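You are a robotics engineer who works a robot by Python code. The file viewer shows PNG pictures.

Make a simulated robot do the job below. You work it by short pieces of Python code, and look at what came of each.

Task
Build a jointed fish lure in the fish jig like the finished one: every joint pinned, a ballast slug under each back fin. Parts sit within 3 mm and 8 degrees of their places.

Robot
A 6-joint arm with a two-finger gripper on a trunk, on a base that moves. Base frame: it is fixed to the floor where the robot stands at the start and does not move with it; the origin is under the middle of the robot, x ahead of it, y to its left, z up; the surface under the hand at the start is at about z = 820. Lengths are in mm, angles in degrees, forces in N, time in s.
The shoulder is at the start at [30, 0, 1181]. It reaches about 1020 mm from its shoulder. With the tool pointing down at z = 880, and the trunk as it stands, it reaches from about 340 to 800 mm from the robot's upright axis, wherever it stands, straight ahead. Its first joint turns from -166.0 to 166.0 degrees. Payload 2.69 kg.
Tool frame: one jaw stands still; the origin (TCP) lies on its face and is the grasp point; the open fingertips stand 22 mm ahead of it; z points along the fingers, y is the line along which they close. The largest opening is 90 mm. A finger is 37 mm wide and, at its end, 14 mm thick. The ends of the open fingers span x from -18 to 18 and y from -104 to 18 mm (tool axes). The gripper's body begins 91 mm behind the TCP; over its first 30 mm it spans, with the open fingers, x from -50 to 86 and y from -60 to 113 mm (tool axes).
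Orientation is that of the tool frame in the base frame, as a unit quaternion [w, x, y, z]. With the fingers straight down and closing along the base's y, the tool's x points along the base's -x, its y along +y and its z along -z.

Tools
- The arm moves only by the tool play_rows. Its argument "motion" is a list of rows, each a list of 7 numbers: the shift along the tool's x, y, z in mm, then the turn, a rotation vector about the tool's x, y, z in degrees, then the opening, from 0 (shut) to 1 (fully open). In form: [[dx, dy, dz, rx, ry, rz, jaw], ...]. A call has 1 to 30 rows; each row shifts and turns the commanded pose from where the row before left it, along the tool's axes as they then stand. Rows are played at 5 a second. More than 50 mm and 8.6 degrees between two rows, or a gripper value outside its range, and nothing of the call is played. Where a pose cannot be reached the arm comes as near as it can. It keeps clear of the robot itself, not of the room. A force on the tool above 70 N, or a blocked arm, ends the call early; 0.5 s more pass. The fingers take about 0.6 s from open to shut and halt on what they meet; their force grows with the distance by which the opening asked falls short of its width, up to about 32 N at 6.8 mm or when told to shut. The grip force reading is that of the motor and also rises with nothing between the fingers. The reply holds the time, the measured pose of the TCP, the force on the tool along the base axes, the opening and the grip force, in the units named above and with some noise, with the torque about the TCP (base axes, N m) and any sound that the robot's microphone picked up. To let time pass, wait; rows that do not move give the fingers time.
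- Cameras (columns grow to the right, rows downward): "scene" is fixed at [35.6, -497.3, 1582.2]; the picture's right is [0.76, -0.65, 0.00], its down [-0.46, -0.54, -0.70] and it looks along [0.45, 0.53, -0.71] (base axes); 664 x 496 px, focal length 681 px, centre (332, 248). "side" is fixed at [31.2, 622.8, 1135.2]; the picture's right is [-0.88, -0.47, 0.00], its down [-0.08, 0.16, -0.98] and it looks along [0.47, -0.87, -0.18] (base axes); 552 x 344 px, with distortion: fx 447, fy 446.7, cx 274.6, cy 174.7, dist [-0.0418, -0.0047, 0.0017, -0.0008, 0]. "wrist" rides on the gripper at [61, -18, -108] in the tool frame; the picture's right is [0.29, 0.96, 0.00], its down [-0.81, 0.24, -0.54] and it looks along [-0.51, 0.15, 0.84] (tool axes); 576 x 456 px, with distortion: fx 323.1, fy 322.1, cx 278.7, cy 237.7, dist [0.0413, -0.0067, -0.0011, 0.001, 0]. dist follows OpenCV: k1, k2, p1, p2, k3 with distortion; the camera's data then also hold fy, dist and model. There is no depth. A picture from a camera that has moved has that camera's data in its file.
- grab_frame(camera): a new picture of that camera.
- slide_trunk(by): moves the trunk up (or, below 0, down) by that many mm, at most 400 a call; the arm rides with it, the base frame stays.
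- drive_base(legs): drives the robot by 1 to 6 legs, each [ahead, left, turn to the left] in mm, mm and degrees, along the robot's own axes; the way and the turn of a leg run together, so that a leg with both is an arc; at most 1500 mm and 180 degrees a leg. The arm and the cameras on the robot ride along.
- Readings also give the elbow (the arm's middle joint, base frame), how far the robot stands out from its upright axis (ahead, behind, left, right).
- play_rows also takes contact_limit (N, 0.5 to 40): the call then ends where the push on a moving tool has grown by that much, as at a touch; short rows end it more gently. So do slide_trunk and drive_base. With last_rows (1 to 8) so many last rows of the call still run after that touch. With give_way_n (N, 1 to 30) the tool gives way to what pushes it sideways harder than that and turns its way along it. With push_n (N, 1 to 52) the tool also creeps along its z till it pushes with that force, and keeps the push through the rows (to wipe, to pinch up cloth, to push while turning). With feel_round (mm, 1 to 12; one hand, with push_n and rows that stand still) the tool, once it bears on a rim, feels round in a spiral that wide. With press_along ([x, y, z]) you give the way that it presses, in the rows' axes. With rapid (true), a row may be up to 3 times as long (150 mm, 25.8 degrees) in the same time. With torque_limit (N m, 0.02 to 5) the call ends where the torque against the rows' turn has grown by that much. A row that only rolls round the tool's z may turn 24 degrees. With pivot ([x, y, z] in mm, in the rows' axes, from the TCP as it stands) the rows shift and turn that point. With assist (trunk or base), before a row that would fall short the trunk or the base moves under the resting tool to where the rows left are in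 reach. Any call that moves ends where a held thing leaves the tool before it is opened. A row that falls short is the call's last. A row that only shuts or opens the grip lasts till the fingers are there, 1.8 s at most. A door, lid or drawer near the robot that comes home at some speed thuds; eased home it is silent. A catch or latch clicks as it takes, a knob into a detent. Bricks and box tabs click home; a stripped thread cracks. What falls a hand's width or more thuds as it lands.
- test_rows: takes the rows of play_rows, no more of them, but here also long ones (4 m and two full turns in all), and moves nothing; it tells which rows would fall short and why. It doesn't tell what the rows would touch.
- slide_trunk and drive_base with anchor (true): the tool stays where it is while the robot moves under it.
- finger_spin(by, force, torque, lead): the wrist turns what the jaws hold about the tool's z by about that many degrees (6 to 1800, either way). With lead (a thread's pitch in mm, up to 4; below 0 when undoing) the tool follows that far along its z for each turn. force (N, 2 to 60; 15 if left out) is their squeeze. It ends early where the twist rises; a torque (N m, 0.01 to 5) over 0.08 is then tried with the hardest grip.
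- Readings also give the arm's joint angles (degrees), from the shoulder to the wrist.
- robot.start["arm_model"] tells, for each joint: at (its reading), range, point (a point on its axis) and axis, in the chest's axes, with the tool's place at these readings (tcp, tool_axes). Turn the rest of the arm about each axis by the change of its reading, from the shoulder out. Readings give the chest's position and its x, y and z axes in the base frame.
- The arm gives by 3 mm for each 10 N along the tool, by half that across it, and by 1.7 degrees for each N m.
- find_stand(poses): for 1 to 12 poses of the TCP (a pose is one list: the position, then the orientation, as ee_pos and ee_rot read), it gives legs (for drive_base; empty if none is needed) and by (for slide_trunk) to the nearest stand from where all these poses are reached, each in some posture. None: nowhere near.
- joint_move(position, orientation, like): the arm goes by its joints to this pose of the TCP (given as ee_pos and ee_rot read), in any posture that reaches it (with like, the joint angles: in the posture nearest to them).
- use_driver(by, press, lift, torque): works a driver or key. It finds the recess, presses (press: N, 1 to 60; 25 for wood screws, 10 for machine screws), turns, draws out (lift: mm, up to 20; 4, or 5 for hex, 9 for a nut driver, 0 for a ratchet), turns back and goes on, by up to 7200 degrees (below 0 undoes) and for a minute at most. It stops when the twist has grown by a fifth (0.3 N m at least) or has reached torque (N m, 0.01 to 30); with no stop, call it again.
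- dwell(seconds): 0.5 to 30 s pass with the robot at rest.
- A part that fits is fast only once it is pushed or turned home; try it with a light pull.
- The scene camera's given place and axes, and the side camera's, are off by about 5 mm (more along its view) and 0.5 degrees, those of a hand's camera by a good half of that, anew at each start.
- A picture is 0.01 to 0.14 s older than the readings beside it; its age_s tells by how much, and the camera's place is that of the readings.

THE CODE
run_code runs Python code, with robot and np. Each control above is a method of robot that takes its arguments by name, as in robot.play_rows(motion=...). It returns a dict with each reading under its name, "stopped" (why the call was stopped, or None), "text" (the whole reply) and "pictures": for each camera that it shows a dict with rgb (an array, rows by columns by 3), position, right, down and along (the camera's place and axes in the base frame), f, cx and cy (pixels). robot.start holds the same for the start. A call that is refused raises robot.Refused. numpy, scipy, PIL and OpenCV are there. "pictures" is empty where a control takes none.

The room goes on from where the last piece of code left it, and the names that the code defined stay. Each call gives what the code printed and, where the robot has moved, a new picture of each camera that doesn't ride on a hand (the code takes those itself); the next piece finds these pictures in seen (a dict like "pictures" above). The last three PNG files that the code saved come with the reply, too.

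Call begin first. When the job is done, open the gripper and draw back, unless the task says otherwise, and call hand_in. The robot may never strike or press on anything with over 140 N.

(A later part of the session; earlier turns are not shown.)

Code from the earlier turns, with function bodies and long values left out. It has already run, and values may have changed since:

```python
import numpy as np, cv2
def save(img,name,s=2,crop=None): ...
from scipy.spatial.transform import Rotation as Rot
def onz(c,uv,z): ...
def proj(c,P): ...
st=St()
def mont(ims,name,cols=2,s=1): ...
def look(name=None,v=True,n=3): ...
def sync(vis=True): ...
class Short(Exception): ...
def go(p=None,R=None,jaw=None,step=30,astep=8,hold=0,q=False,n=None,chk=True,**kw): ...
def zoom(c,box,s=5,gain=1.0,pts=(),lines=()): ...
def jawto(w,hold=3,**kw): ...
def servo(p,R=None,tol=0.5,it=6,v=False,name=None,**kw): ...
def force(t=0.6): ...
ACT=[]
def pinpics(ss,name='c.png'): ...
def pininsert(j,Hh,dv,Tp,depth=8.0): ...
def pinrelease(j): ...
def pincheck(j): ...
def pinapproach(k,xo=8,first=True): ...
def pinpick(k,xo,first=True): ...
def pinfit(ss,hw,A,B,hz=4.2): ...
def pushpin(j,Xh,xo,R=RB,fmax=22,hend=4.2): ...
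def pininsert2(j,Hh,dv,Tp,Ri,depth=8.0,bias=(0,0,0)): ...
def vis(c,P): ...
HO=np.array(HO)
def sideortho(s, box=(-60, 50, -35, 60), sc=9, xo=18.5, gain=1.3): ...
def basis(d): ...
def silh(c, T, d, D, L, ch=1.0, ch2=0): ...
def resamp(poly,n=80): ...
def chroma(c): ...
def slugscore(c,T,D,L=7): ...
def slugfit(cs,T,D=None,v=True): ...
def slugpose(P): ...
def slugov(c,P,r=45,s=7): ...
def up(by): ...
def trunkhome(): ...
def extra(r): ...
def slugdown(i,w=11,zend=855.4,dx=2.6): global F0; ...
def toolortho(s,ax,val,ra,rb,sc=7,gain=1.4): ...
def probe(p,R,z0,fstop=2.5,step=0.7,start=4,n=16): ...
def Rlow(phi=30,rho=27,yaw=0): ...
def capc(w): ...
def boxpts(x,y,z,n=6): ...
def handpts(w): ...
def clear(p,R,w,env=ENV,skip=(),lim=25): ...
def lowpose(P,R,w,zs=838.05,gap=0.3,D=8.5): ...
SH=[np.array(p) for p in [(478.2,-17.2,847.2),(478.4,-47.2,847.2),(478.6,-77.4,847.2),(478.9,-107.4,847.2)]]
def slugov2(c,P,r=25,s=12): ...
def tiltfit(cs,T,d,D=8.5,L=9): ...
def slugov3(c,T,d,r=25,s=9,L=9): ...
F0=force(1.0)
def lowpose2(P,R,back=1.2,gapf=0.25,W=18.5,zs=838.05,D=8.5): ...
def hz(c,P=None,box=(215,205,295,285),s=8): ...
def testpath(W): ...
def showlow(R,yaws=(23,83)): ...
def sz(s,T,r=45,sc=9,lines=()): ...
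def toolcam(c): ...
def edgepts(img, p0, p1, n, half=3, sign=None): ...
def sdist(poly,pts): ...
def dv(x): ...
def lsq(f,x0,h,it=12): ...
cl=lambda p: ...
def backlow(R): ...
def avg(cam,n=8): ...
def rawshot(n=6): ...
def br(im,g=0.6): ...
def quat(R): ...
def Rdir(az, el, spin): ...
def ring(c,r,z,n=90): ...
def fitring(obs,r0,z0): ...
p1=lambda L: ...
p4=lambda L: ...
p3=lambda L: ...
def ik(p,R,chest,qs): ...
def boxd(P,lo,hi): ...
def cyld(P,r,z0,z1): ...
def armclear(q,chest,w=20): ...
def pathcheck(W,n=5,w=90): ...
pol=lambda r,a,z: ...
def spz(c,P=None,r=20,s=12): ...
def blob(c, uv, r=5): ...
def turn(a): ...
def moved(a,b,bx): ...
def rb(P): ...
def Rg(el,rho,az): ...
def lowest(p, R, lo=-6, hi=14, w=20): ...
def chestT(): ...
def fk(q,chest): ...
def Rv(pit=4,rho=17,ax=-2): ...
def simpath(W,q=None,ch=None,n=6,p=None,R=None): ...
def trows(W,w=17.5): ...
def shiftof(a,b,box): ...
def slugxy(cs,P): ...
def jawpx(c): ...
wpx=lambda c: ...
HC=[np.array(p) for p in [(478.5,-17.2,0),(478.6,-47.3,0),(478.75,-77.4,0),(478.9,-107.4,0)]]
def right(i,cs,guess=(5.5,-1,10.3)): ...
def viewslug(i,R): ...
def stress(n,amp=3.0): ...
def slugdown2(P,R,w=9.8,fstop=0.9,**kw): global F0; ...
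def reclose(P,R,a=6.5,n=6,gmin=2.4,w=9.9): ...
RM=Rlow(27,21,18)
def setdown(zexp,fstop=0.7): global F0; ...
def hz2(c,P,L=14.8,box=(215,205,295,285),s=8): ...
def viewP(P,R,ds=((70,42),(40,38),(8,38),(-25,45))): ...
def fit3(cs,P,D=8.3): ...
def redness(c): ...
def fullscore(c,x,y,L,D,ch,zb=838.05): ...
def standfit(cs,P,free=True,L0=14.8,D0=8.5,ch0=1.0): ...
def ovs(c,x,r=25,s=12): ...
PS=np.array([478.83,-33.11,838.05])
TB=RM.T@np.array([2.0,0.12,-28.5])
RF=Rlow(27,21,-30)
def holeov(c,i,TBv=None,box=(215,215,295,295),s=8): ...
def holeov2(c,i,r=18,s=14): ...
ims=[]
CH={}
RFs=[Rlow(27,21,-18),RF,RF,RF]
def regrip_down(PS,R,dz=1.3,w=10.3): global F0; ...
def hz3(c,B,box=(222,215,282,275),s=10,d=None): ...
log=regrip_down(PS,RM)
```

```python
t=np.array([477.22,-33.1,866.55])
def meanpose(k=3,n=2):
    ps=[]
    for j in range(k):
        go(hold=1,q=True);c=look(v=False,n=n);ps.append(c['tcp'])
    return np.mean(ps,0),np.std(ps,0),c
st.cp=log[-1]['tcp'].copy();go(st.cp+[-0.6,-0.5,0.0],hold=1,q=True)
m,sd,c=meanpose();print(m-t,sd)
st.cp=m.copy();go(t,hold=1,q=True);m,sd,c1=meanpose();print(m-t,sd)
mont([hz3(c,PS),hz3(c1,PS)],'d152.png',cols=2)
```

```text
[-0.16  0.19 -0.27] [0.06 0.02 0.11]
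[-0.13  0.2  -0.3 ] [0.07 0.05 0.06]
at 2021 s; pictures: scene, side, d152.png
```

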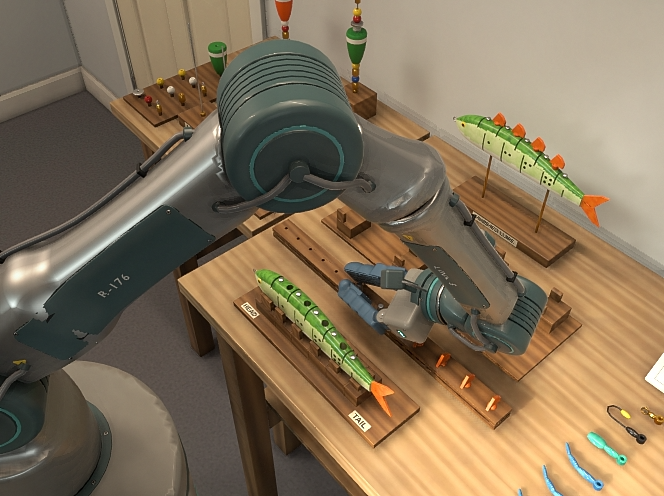

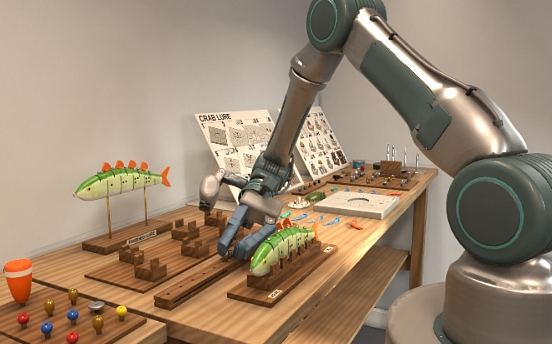

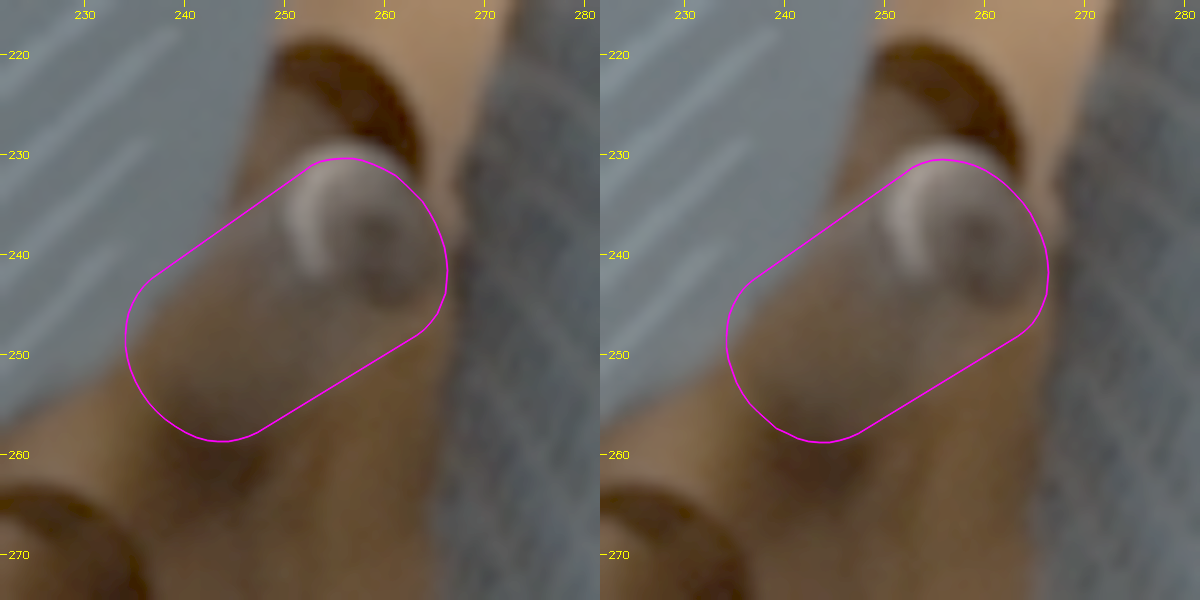

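```python
F0=force(1.0);r=jawto(4.5,hold=1);c2=look(v=False,n=6);print(c2['tcp']-t,wpx(c2),force(0.6)-F0)
TB=c2['tR'].T@(PS-c2['tcp']);print('TB',TB)
up(3);c3=look(v=False,n=6);print(c3['tcp']-t,st.last['gripper_width'],st.last['grip_force'])
mont([hz3(c2,PS),hz3(c3,c3['tcp']+c3['tR']@TB)],'d153.png',cols=2)
```

```text
t 2023.0 p [477.9 -34.4 867.2] err [ 0.68 -1.3   0.65] rerr [ 0.22 -0.08  0.12] F [2.0, 0.2, 2.5] w 6.8 g 25.9 stop None 
[ 0.2   0.41 -0.29] 5.49 [0.   0.26 1.74]
TB [-24.26  -9.06  11.29]
[-0.26  0.15  2.73] 6.8 25.9
at 2024 s; pictures: scene, side, d153.png
```

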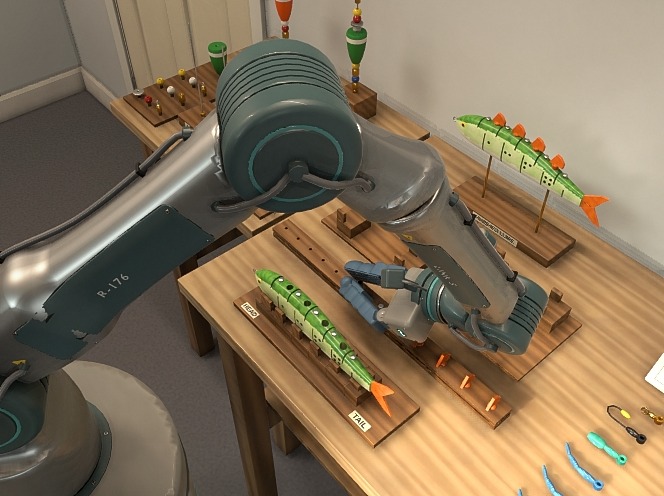

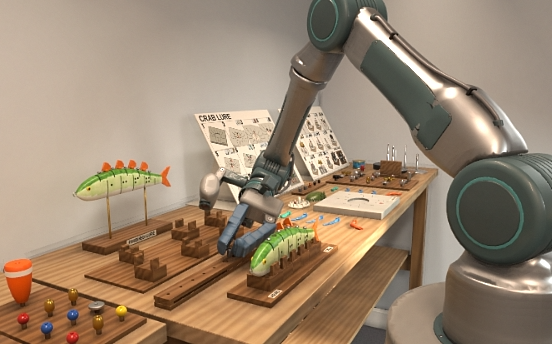

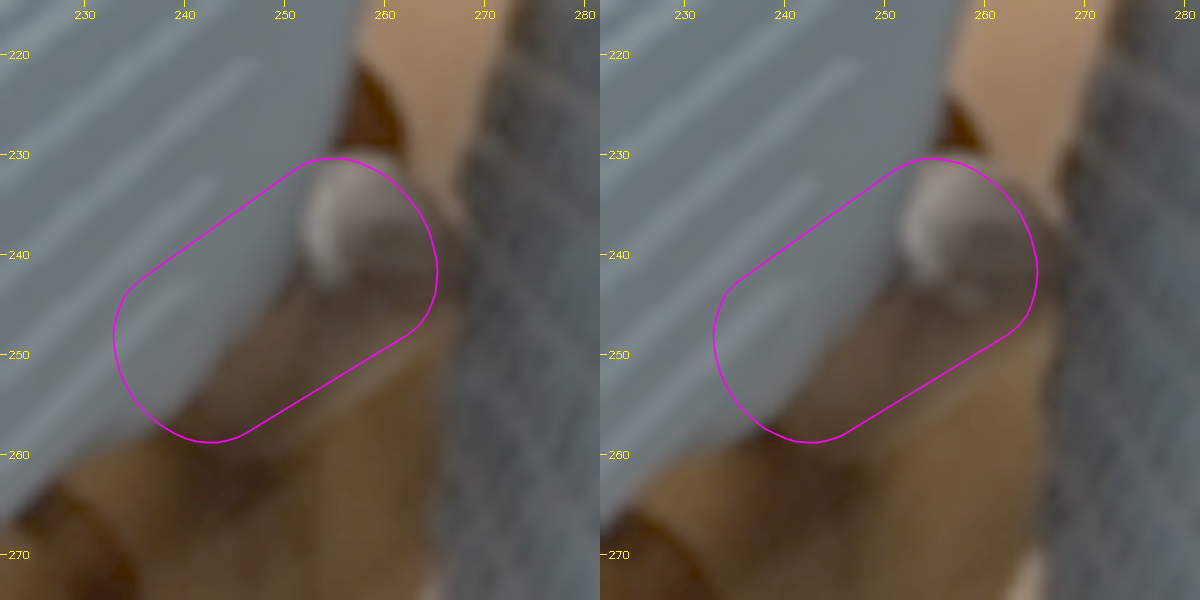

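```python
st.cp=c3['tcp'].copy();st.cR=RM.copy()
stress(24);c4=look(v=False,n=8)
nh=RM[:,1].copy();nh[2]=0;nh/=np.linalg.norm(nh);fh=np.array([-nh[1],nh[0],0])
ims=[]
for c in (c3,c4):
    for a,b in ((1.0,0),(1.2,-0.4)):
        ims.append(hz3(c,c['tcp']+c['tR']@TB+nh*a+fh*b))
mont(ims,'d154.png',cols=2)
```

```text
t 16 [25.2, 26.0, 25.6, 25.5, 26.0, 25.2, 26.0, 25.8, 25.9, 25.7, 25.4, 25.1, 25.8, 25.6, 26.4, 25.7, 25.3, 25.1, 25.2, 25.7, 25.6, 26.2, 25.1, 25.5]
at 2040 s; pictures: scene, side, d154.png
```

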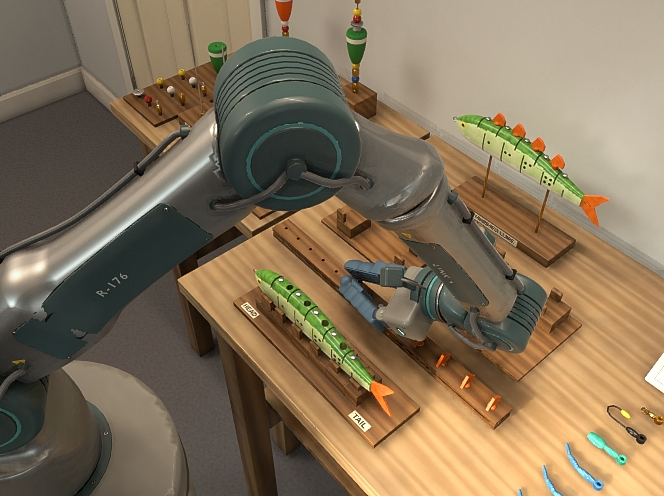

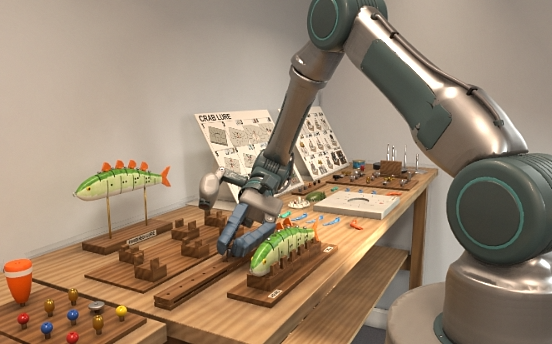

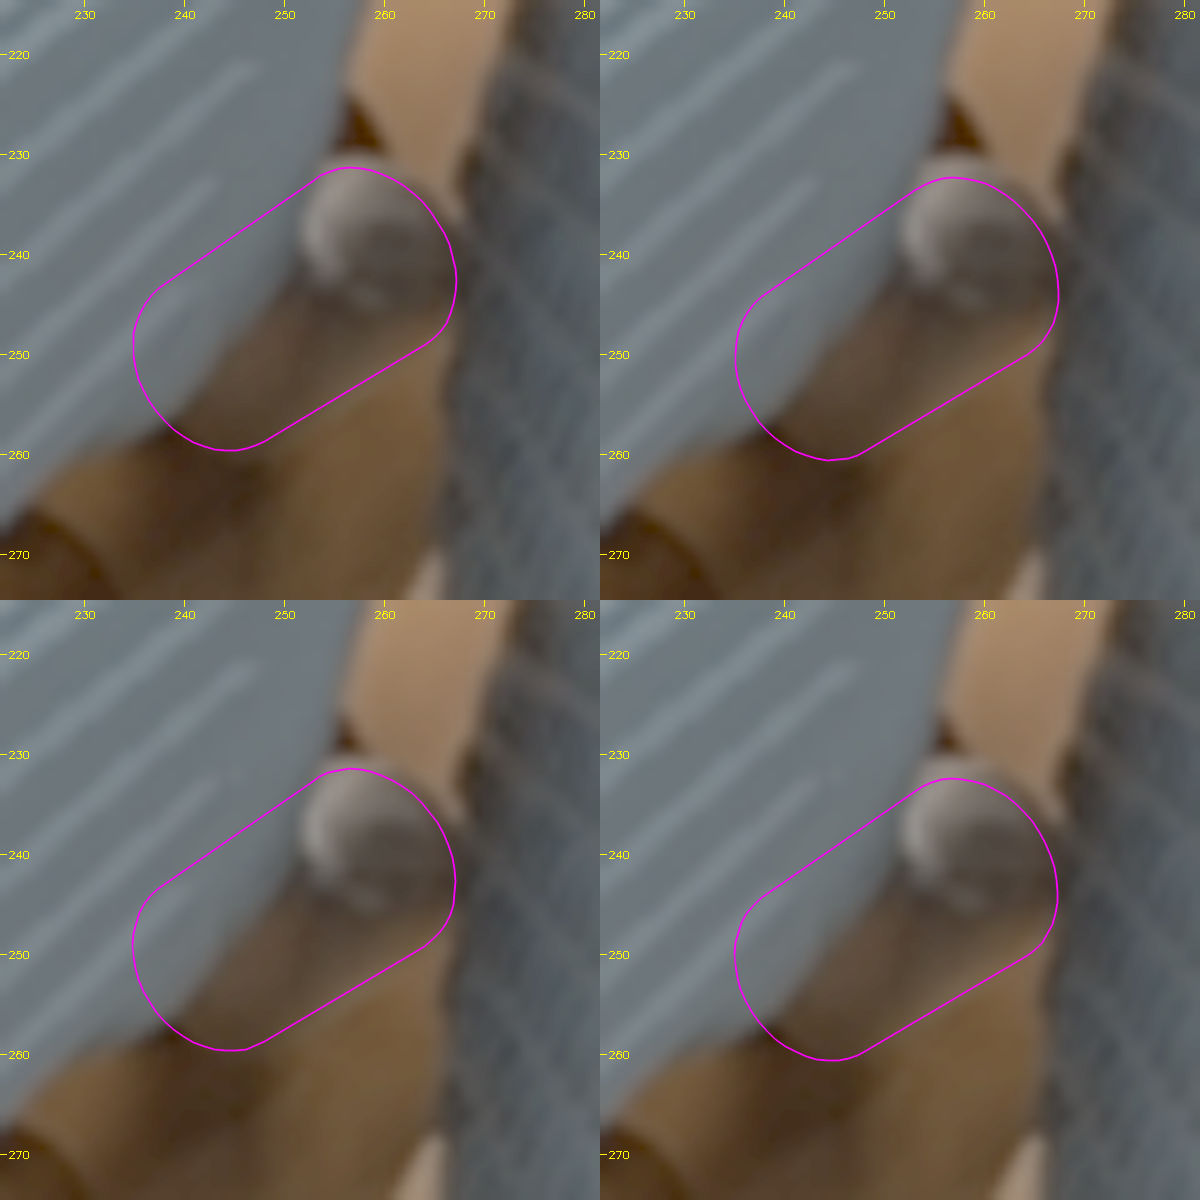

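```python
TB2=TB+RM.T@(nh*1.25-fh*0.25);print(TB2)
def carry(H,R_,TBv,wmin=5.3):
    def chk(tag):
        print(tag,st.last['gripper_width'],st.last['grip_force'],end=' | ')
        if st.last['gripper_width']<wmin or st.last['grip_force']<6: raise Short('lost')
    p=np.array(H)-R_@TBv
    go([st.cp[0],st.cp[1],955],step=15,q=True);chk('up')
    go([440,p[1],955],R_,step=15,astep=4,q=True);chk('turn')
    go([p[0],p[1],max(p[2]+14,945)],R_,step=12,q=True,hold=1);chk('over');sync()
    return p
def hover(H,R_,TBv,h,tol=0.3,it=6):
    H=np.array(H,float)
    for k in range(it):
        c=look(v=False,n=4);B=c['tcp']+c['tR']@TBv;e=H+[0,0,h]-B
        er=np.degrees(Rot.from_matrix(c['tR']@R_.T).as_rotvec())
        if np.abs(e[:2]).max()<tol and abs(e[2])<0.7: break
        st.cp=c['tcp'].copy()
        g=1.0 if np.abs(e).max()>1.2 else 0.8
        go(st.cp+e*g,R_,step=6,hold=2,q=True,contact_limit=2.5)
        if st.last['stopped']: print('STOP',st.last['stopped']);break
    print('hover e',-e,'rot',er,'it',k,st.last['gripper_width'],st.last['grip_force']);return c
H2=np.array([374.15,-47.25,905.19])
p=carry(H2,RF,TB2)
c=hover(H2,RF,TB2,4.5)
save(holeov(c,1,TB2),'h155.png',1)
```

```text
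[-24.77  -7.89  11.27]
up 6.8 25.7 | turn 6.8 25.4 | over 6.8 25.8 | hover e [-0.19  0.04  0.53] rot [-0.45 -0.05 -0.36] it 3 6.8 26.1
at 2048 s; pictures: scene, side, h155.png
```

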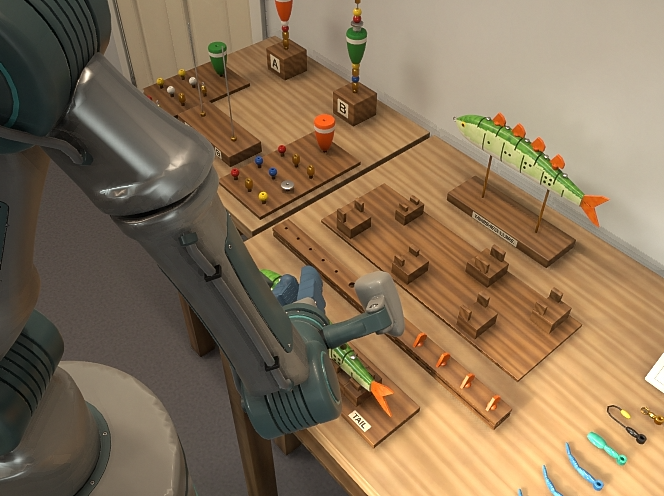

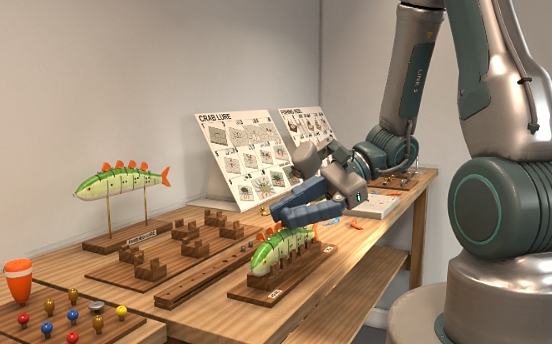

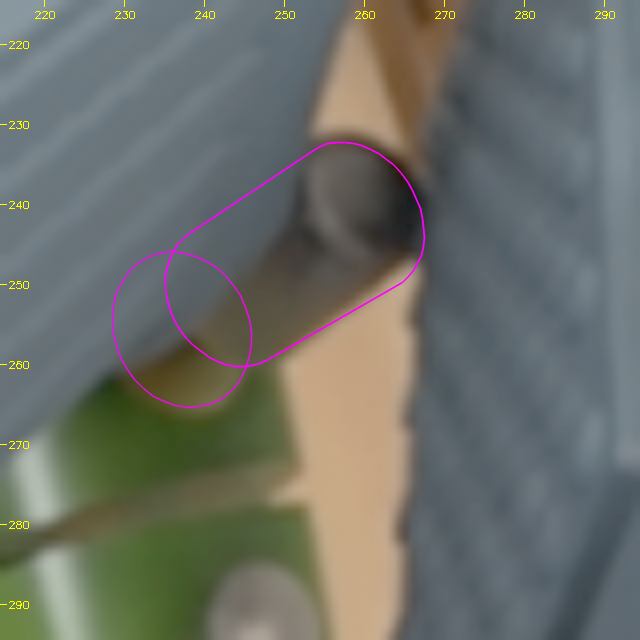

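```python
def insert(H,TBv,hend=-4.5,fstop=1.2,fresh=True):
    global F0
    if fresh: F0=force(1.2)
    log=[];s='';c=look(v=False);h=(c['tcp']+c['tR']@TBv-H)[2]
    while h>hend+0.3:
        step=1.5 if h>3.2 else 0.7
        up(-step);F=force(0.5)-F0;c=look(v=False,n=3);log.append(c);e=c['tcp']+c['tR']@TBv-H;h=0.5*(h-step)+0.5*e[2]
        print(e,F,st.last['gripper_width'],st.last['grip_force'])
        if np.linalg.norm(F)>fstop: break
    return log
log=insert(H2,TB2,hend=1.3)
save(holeov(log[-1],1,TB2),'h156.png',1)
```

```text
[-0.12  0.35  2.89] [-0.16 -0.07 -0.49] 6.8 25.5
[-0.11  0.29  2.87] [-0.18  0.17 -0.15] 6.8 25.5
[-0.68 -0.2   1.77] [-0.11 -0.07  0.22] 6.8 25.0
[-0.5   0.04  0.84] [ 0.16  0.11 -0.1 ] 6.8 25.7
at 2054 s; pictures: scene, side, h156.png
```

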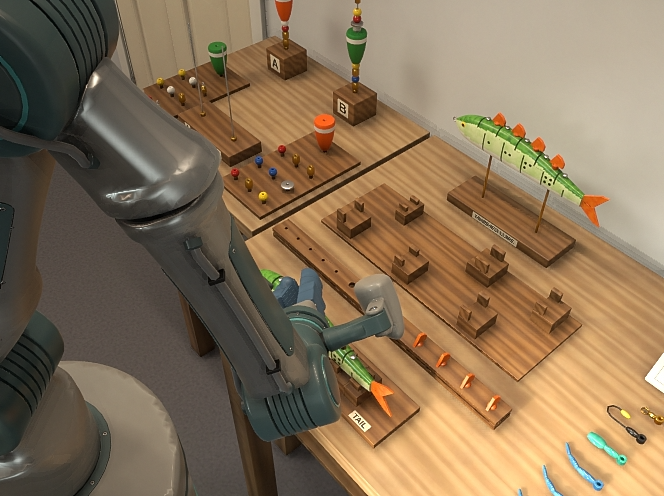

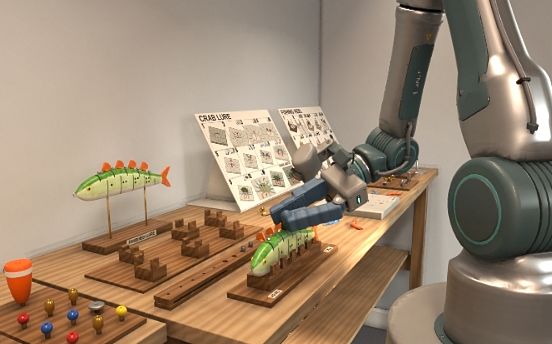

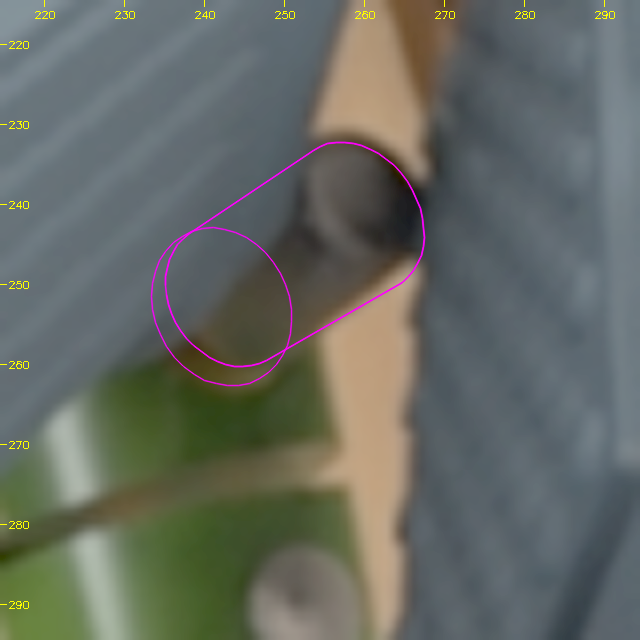

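```python
log=insert(H2,TB2,hend=-4.5,fstop=1.6,fresh=False)
mont([holeov(c,1,TB2) for c in (log[0],log[len(log)//2],log[-1])],'h157.png',cols=3)
```

```text
[-0.43  0.11  0.74] [-0.28 -0.16 -0.48] 6.8 25.4
[-0.39  0.32 -0.22] [ 0.11 -0.36  0.23] 6.8 25.0
[-0.97  0.09 -1.5 ] [ 0.14  0.29 -0.03] 6.8 25.5
[-0.94  0.15 -1.53] [ 0.15 -0.43 -0.28] 6.8 25.4
[-0.86  0.31 -2.56] [ 0.06 -0.23 -0.05] 6.8 25.8
[ 0.04 -0.15 -3.55] [-0.35  0.03 -0.29] 6.8 25.7
[ 0.04  0.21 -3.84] [-0.08 -0.16 -0.16] 6.8 26.0
[-0.08  0.14 -4.38] [ 0.01  0.18 -0.35] 6.8 25.5
at 2063 s; pictures: scene, side, h157.png
```

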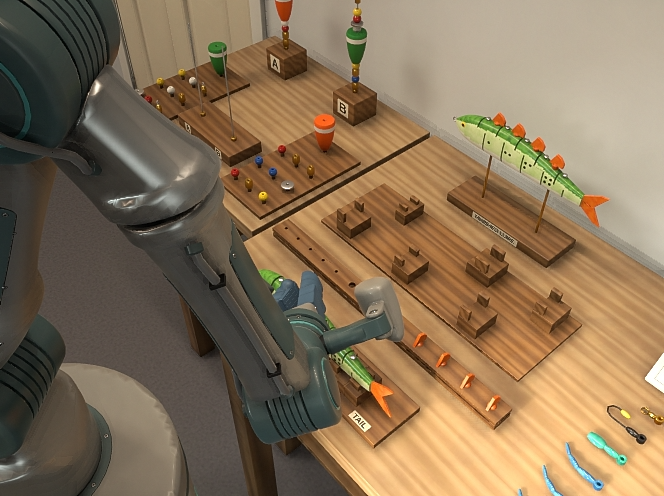

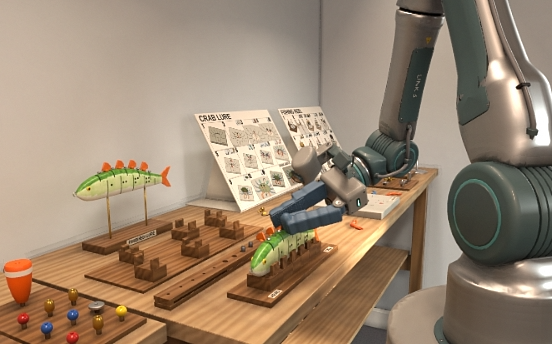

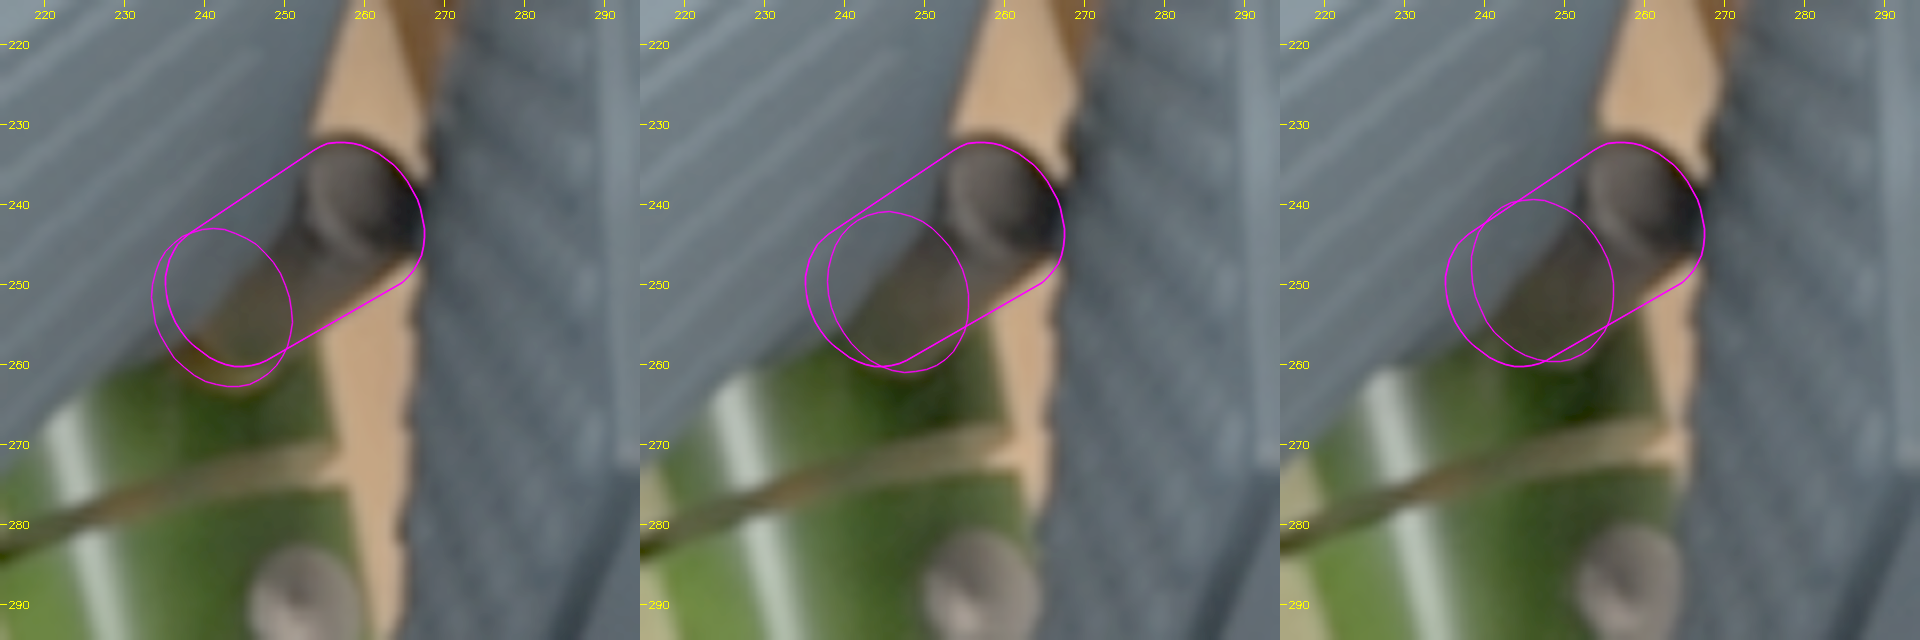

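```python
log=insert(H2,TB2,hend=-6.3,fstop=1.0,fresh=False)
r=jawto(10,hold=3);c=look(v=False,n=4);print(r['text'][-300:])
mont([holeov(log[-1],1,TB2),holeov(c,1)],'h158.png',cols=2)
```

```text
[-0.56 -0.46 -5.49] [0.09 0.25 0.28] 6.8 25.3
[-0.53 -0.24 -5.63] [-0.21  0.13  0.08] 6.8 25.6
[-0.3  -0.13 -6.65] [ 0.19  0.03 -0.37] 6.8 25.8
 t 2066.7 p [373.4 -45.8 926.4] err [ 0.65 -1.15 -0.26] rerr [-0.39  0.02 -0.24] F [1.0, -0.6, 0.3] w 10.0 g 0.1 stop None 
: [170.0, -160.0]
trunk travel left (down, up): [-65.0, 475.0]
robot x, y, heading: [2.8, 0.3, 55.3]
stands out: [270.0, 270.0, 270.0, 445.0]
chest position: [2.1, -1.1, 995.6]
chest axes: [[0.571, 0.821, -0.0002], [-0.821, 0.571, 0.0017], [0.0015, -0.0008, 1.0]]
stops so far: 1, the hardest at 81 N
at 2067 s; pictures: scene, side, h158.png
```

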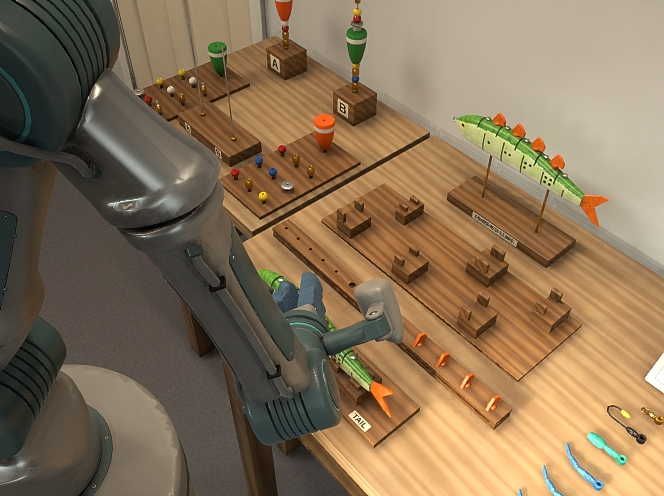

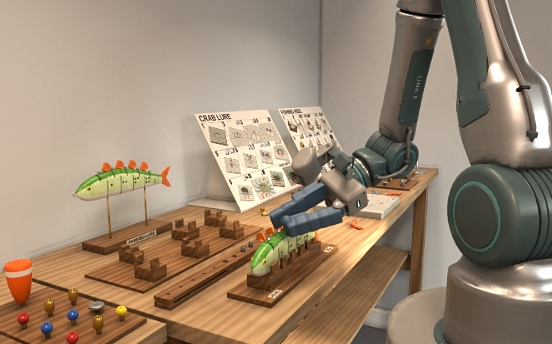

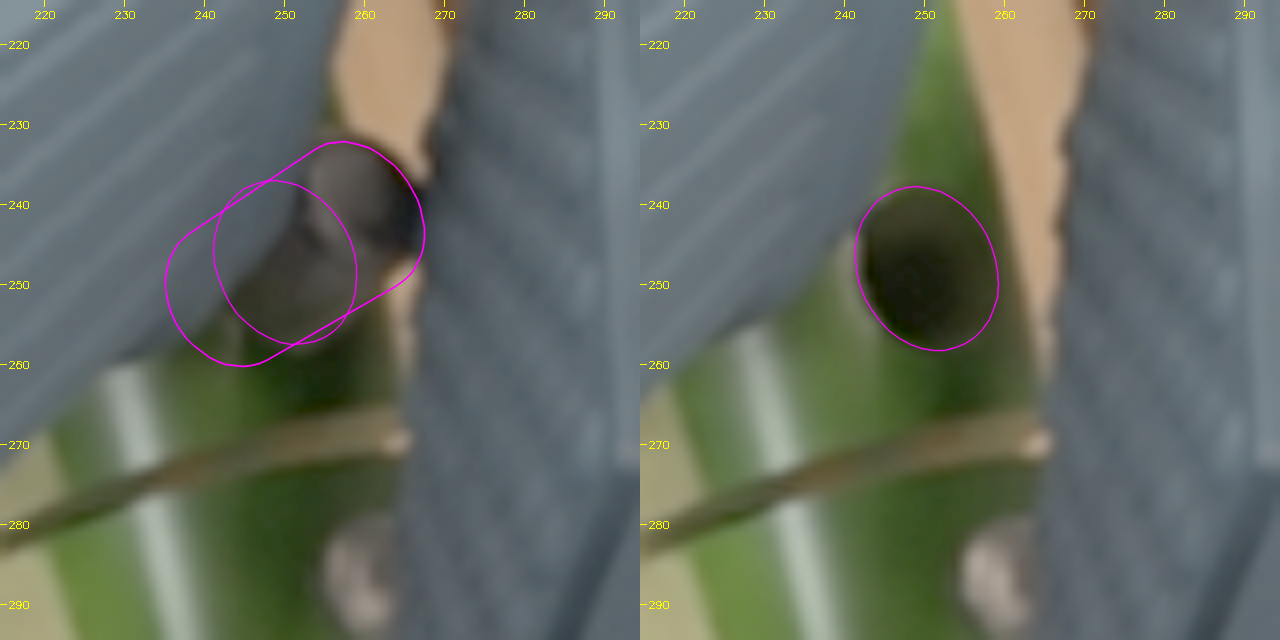

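```python
up(25);sync();trunkhome()
print(ACT if not isinstance(ACT,dict) else list(ACT))
for i in (2,3):
    res=[]
    for phi in (24,27,29,31,33):
        for rho in (19,21,23,25):
            for yaw in (18,21,24,27,30,34):
                R_=Rlow(phi,rho,yaw);t,info=lowpose2(np.r_[HC[i][:2],847.2],R_,back=1.0,gapf=.3)
                zc=t[2]-0.42;zb=838.05+7-(R_@(capc(8.2)+[-11.5,0,0]))[2];z=max(zc,zb);hs=z+(R_@(capc(7.4)+[-11.5,0,0]))[2]-838.05
                cl=[x for x in clear(np.r_[t[:2],z],R_,8.2,lim=30) if not(x[0] in('fixed','moving','fixedback') and x[1]=='strip')]
                m=min(cl,key=lambda x:x[2]);res.append((phi,rho,yaw,round(hs,2),m))
    print(i);[print('  ',r) for r in res if r[4][2]>2.5 and r[3]<8.3]
```

```text
[('s', 1), ('s', 2), ('s', 3), ('s', 4)]
2
   (24, 23, 18, np.float64(7.41), ('motor', 'fin0', 2.7))
   (24, 23, 21, np.float64(7.41), ('motor', 'fin0', 3.1))
   (24, 25, 18, np.float64(7.44), ('motor', 'fin0', 2.6))
   (24, 25, 21, np.float64(7.44), ('motor', 'fin0', 2.6))
   (27, 21, 18, np.float64(7.81), ('blob', 'cradlewall', 5.0))
   (27, 21, 21, np.float64(7.81), ('blob', 'cradlewall', 5.0))
   (27, 21, 24, np.float64(7.81), ('blob', 'cradlewall', 5.0))
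   (27, 21, 27, np.float64(7.81), ('moving', 'fin0', 4.5))
   (27, 21, 30, np.float64(7.81), ('moving', 'fin0', 2.8))
   (27, 23, 18, np.float64(7.42), ('motor', 'fin0', 4.3))
   (27, 23, 21, np.float64(7.42), ('motor', 'fin0', 4.2))
   (27, 23, 24, np.float64(7.42), ('motor', 'fin0', 4.4))
   (27, 23, 27, np.float64(7.42), ('moving', 'fin0', 3.5))
   (27, 25, 18, np.float64(7.45), ('motor', 'fin0', 3.9))
   (27, 25, 21, np.float64(7.45), ('motor', 'fin0', 3.6))
   (27, 25, 24, np.float64(7.45), ('motor', 'fin0', 3.9))
   (27, 25, 27, np.float64(7.45), ('moving', 'fin0', 2.6))
   (29, 21, 18, np.float64(8.22), ('motor', 'fin0', 7.9))
   (29, 21, 21, np.float64(8.22), ('motor', 'fin0', 7.5))
   (29, 21, 24, np.float64(8.22), ('motor', 'fin0', 7.6))
   (29, 21, 27, np.float64(8.22), ('moving', 'fin0', 6.7))
   (29, 21, 30, np.float64(8.22), ('moving', 'fin0', 4.8))
   (29, 23, 18, np.float64(7.56), ('motor', 'fin0', 6.7))
   (29, 23, 21, np.float64(7.56), ('motor', 'fin0', 6.1))
   (29, 23, 24, np.float64(7.56), ('motor', 'fin0', 6.3))
   (29, 23, 27, np.float64(7.56), ('moving', 'fin0', 5.6))
   (29, 23, 30, np.float64(7.56), ('moving', 'fin0', 3.3))
   (29, 25, 18, np.float64(7.46), ('motor', 'fin0', 6.1))
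   (29, 25, 21, np.float64(7.46), ('motor', 'fin0', 5.2))
   (29, 25, 24, np.float64(7.46), ('motor', 'fin0', 5.4))
   (29, 25, 27, np.float64(7.46), ('moving', 'fin0', 4.6))
   (31, 23, 18, np.float64(7.95), ('motor', 'fin0', 9.6))
   (31, 23, 21, np.float64(7.95), ('motor', 'fin0', 8.5))
   (31, 23, 24, np.float64(7.95), ('motor', 'fin0', 8.5))
   (31, 23, 27, np.float64(7.95), ('moving', 'fin0', 7.8))
   (31, 23, 30, np.float64(7.95), ('moving', 'fin0', 5.5))
   (31, 23, 34, np.float64(7.95), ('moving', 'fin0', 2.7))
   (31, 25, 18, np.float64(7.46), ('motor', 'fin0', 8.7))
   (31, 25, 21, np.float64(7.46), ('motor', 'fin0', 7.2))
   (31, 25, 24, np.float64(7.46), ('motor', 'fin0', 7.3))
   (31, 25, 27, np.float64(7.46), ('moving', 'fin0', 6.6))
   (31, 25, 30, np.float64(7.46), ('moving', 'fin0', 4.4))
   (33, 25, 18, np.float64(7.63), ('motor', 'fin0', 11.4))
   (33, 25, 21, np.float64(7.63), ('motor', 'fin0', 9.7))
   (33, 25, 24, np.float64(7.63), ('motor', 'fin0', 9.5))
   (33, 25, 27, np.float64(7.63), ('motor', 'fin0', 8.5))
   (33, 25, 30, np.float64(7.63), ('moving', 'fin0', 6.5))
   (33, 25, 34, np.float64(7.63), ('moving', 'fin0', 3.5))
3
   (27, 21, 21, np.float64(7.81), ('moving', 'fin0', 2.8))
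   (27, 23, 21, np.float64(7.42), ('moving', 'fin0', 3.0))
   (29, 21, 21, np.float64(8.22), ('moving', 'fin0', 3.5))
   (29, 23, 21, np.float64(7.56), ('moving', 'fin0', 3.7))
   (29, 25, 21, np.float64(7.46), ('moving', 'fin0', 3.8))
   (31, 23, 18, np.float64(7.95), ('box', 'fin1', 3.9))
   (31, 23, 21, np.float64(7.95), ('moving', 'fin0', 4.4))
   (31, 25, 18, np.float64(7.46), ('box', 'fin1', 3.5))
   (31, 25, 21, np.float64(7.46), ('box', 'fin1', 4.2))
   (33, 25, 18, np.float64(7.63), ('box', 'fin1', 6.0))
   (33, 25, 21, np.float64(7.63), ('moving', 'fin0', 5.3))
   (33, 25, 24, np.float64(7.63), ('moving', 'fin0', 3.3))
at 2068 s; pictures: scene, side
```

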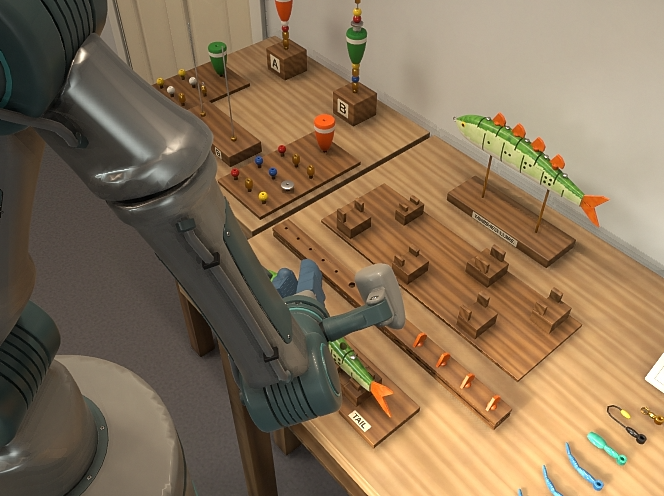

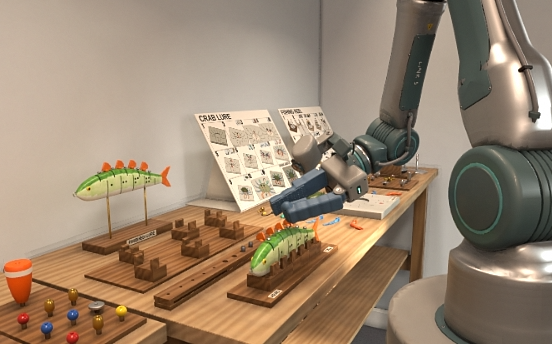

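```python
if ('s',2) in ACT: ACT.remove(('s',2))
RD=Rlow(50,10,0)
camt=np.array([61,-18,-108.])
ims=[];CD={}
go([st.cp[0],st.cp[1],975],q=True);jawto(45,q=True)
for i in (1,2,3,0):
    H=np.array(HO[i]);off=RD@camt;p=np.array([H[0]-off[0],H[1]-off[1]+8,950.]);print(p,clear(p,RD,45,lim=15))
    go([p[0],p[1],st.cp[2]],RD,q=True,astep=6);sync();c=servo(p,RD,tol=2);c=look(v=False,n=8);CD[i]=c;print(proj(c,H),c['position']);ims.append(holeov2(c,i,20,12))
mont(ims,'h160.png',cols=2);save(CD[2]['rgb'],'h160w.png',2)
```

```text
[413.26 -16.56 950.  ] [('moving', 'fish', 14.4)]
servo [413.57 -16.74 948.42] e [ 0.31 -0.18 -1.58] rot [0.23 0.15 0.18] n 131 122 sd 0.2 it 0 F [-0.15, -0.03, -0.1] w 44.7
[[150.29 273.76]] [ 376.58  -40.02 1068.14]
[412.93 -51.97 950.  ] [('moving', 'fish', 14.5)]
servo [412.7  -51.11 950.25] e [-0.23  0.86  0.25] rot [0.22 0.04 0.17] n 129 71 sd 0.18 it 0 F [-0.01, 0.24, 0.03] w 44.7
[[151.08 275.41]] [ 375.52  -74.37 1069.92]
[412.77 -87.54 950.  ] [('moving', 'fish', 14.5)]
servo [412.45 -87.62 950.5 ] e [-0.32 -0.08  0.5 ] rot [-0.41  0.23  0.13] n 107 36 sd 0.2 it 0 F [0.14, -0.22, 0.46] w 44.7
[[153.15 271.33]] [ 375.75 -109.6  1070.66]
[413.07  19.75 950.  ] [('moving', 'fish', 14.4)]
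servo [413.25  19.99 949.79] e [ 0.18  0.24 -0.21] rot [ 0.18 -0.17 -0.13] n 130 120 sd 0.22 it 0 F [0.0, 0.94, 0.34] w 44.7
[[150.17 275.06]] [ 375.41   -2.92 1069.29]
at 2078 s; pictures: scene, side, h160.png, h160w.png
```

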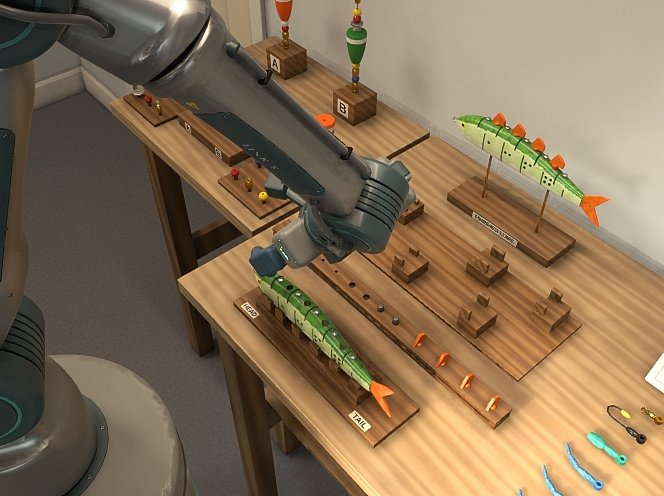

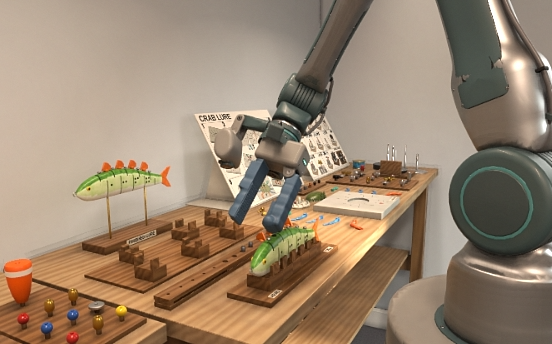

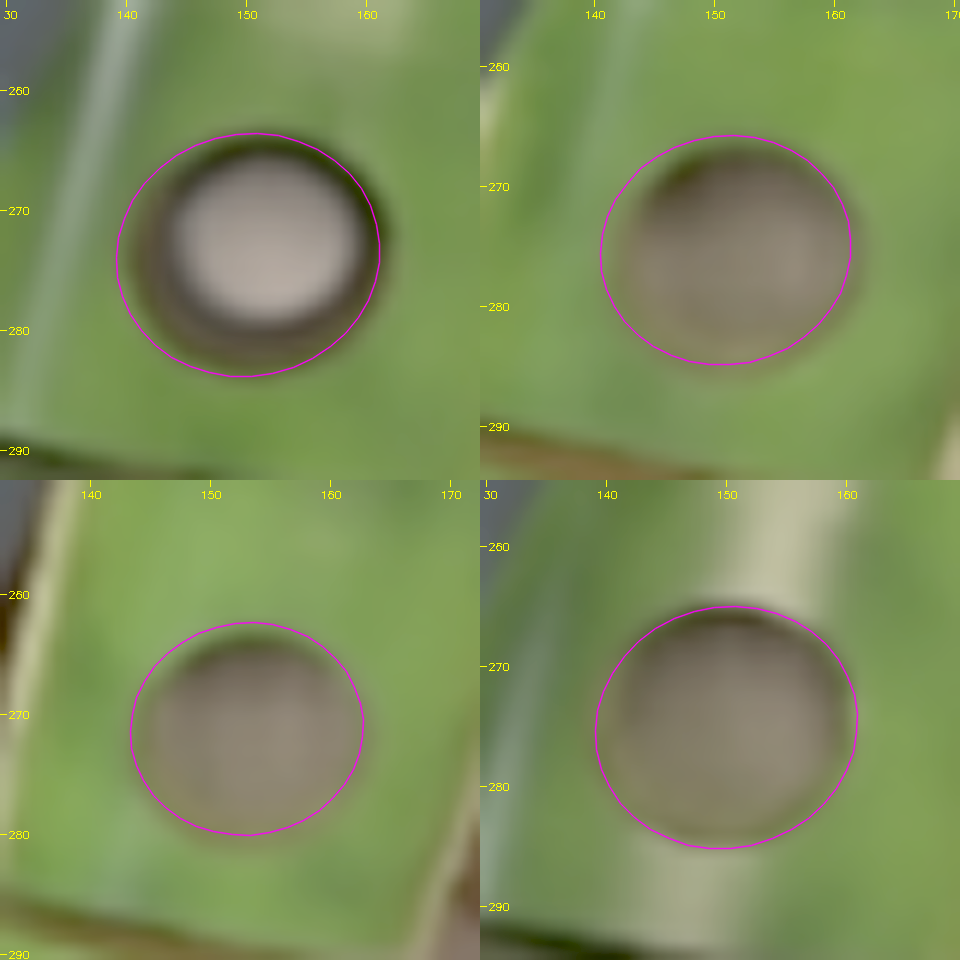

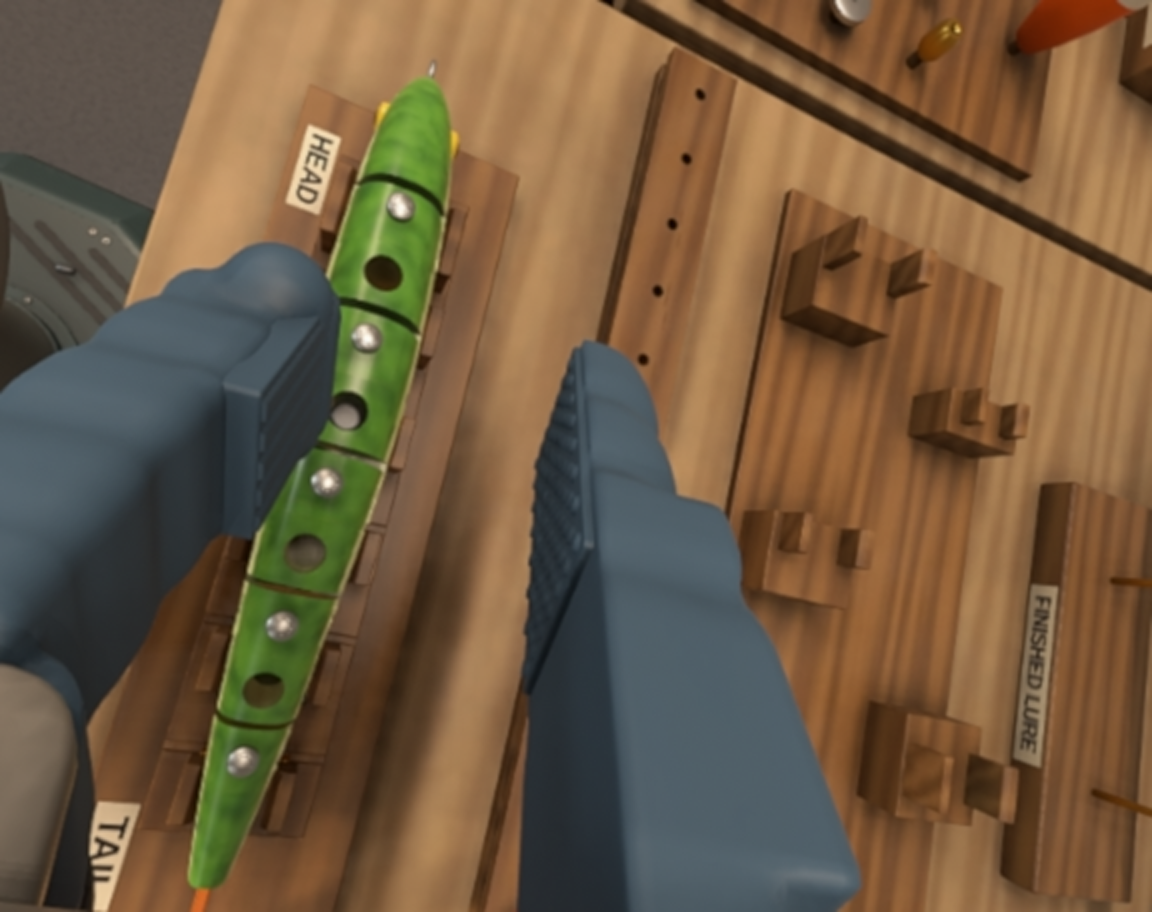

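```python
HN={}
for i,uv in {0:(150.0,275.0),1:(151.2,273.6),2:(152.3,276.3),3:(154.0,272.5)}.items():
    HN[i]=onz(CD[i],uv,HO[i][2]);print(i,HN[i],HN[i]-HO[i])
go([st.cp[0],st.cp[1],965],q=True)
SH[2]=np.r_[HC[2][:2],847.2];cs=viewslug(2,RM)
a=[slugov2(c,SH[2]) for c in cs]
log=slugdown2(SH[2],RM,w=8.7,back=1.0,gapf=.3,fstop=1.2)
mont(a+[hz(c,SH[2],s=7,box=(212,202,298,288))[:600,:600] for c in log[-3:]],'d161.png',cols=3)
```

```text
0 [374.09 -10.93 904.9 ] [-0.08  0.01  0.  ]
1 [374.72 -47.1  905.19] [0.36 0.16 0.  ]
2 [374.68 -82.96 898.78] [ 0.65 -0.3   0.  ]
3 [ 374.43 -118.74  887.63] [ 0.56 -0.5   0.  ]
servo [484.97  -6.6  896.12] e [-0.03  0.8   1.12] rot [ 0.26  0.03 -0.23] n 156 184 sd 0.16 it 0 F [0.55, 0.57, -0.2] w 34.4
servo [483.89 -37.79 893.48] e [-1.11 -0.39  1.48] rot [ 0.25 -0.01 -0.24] n 139 152 sd 0.15 it 0 F [-0.48, -0.53, 0.14] w 34.4
servo [485.42 -68.7  891.45] e [ 0.42  0.7  -0.55] rot [ 0.23 -0.01 -0.2 ] n 143 164 sd 0.13 it 0 F [-0.25, -0.6, 0.1] w 34.4
slug [478.13 -78.14 847.2 ]
target [476.08 -78.17 862.69] {'rim': array([-15.93,  -0.1 ,   7.45]), 'wc': np.float64(7.8), 'hs': np.float64(8.03)} [('fixed', 'strip', 0.5), ('fixedback', 'strip', 7.3), ('moving', 'strip', 1.0), ('motor', 'fin0', 6.0), ('box', 'fin1', 5.0), ('blob', 'cradlewall', 5.5)]
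servo [476.71 -78.2  874.98] e [ 0.27 -0.38 -0.21] rot [ 0.26  0.12 -0.17] n 106 96 sd 0.15 it 8 F [0.1, 0.1, -0.04] w 9.2
 8.9:-0.5 6.4:-0.4 3.8:-0.3 2.3:-0.2 1.0:-0.4 -0.0:-0.2 -0.2:-0.1 -0.2:-0.1 -0.4:3.5 | off [ 0.31  0.35 -0.37] [-1.49 -0.76  3.46] 9.52
at 2110 s; pictures: scene, side, d161.png
```

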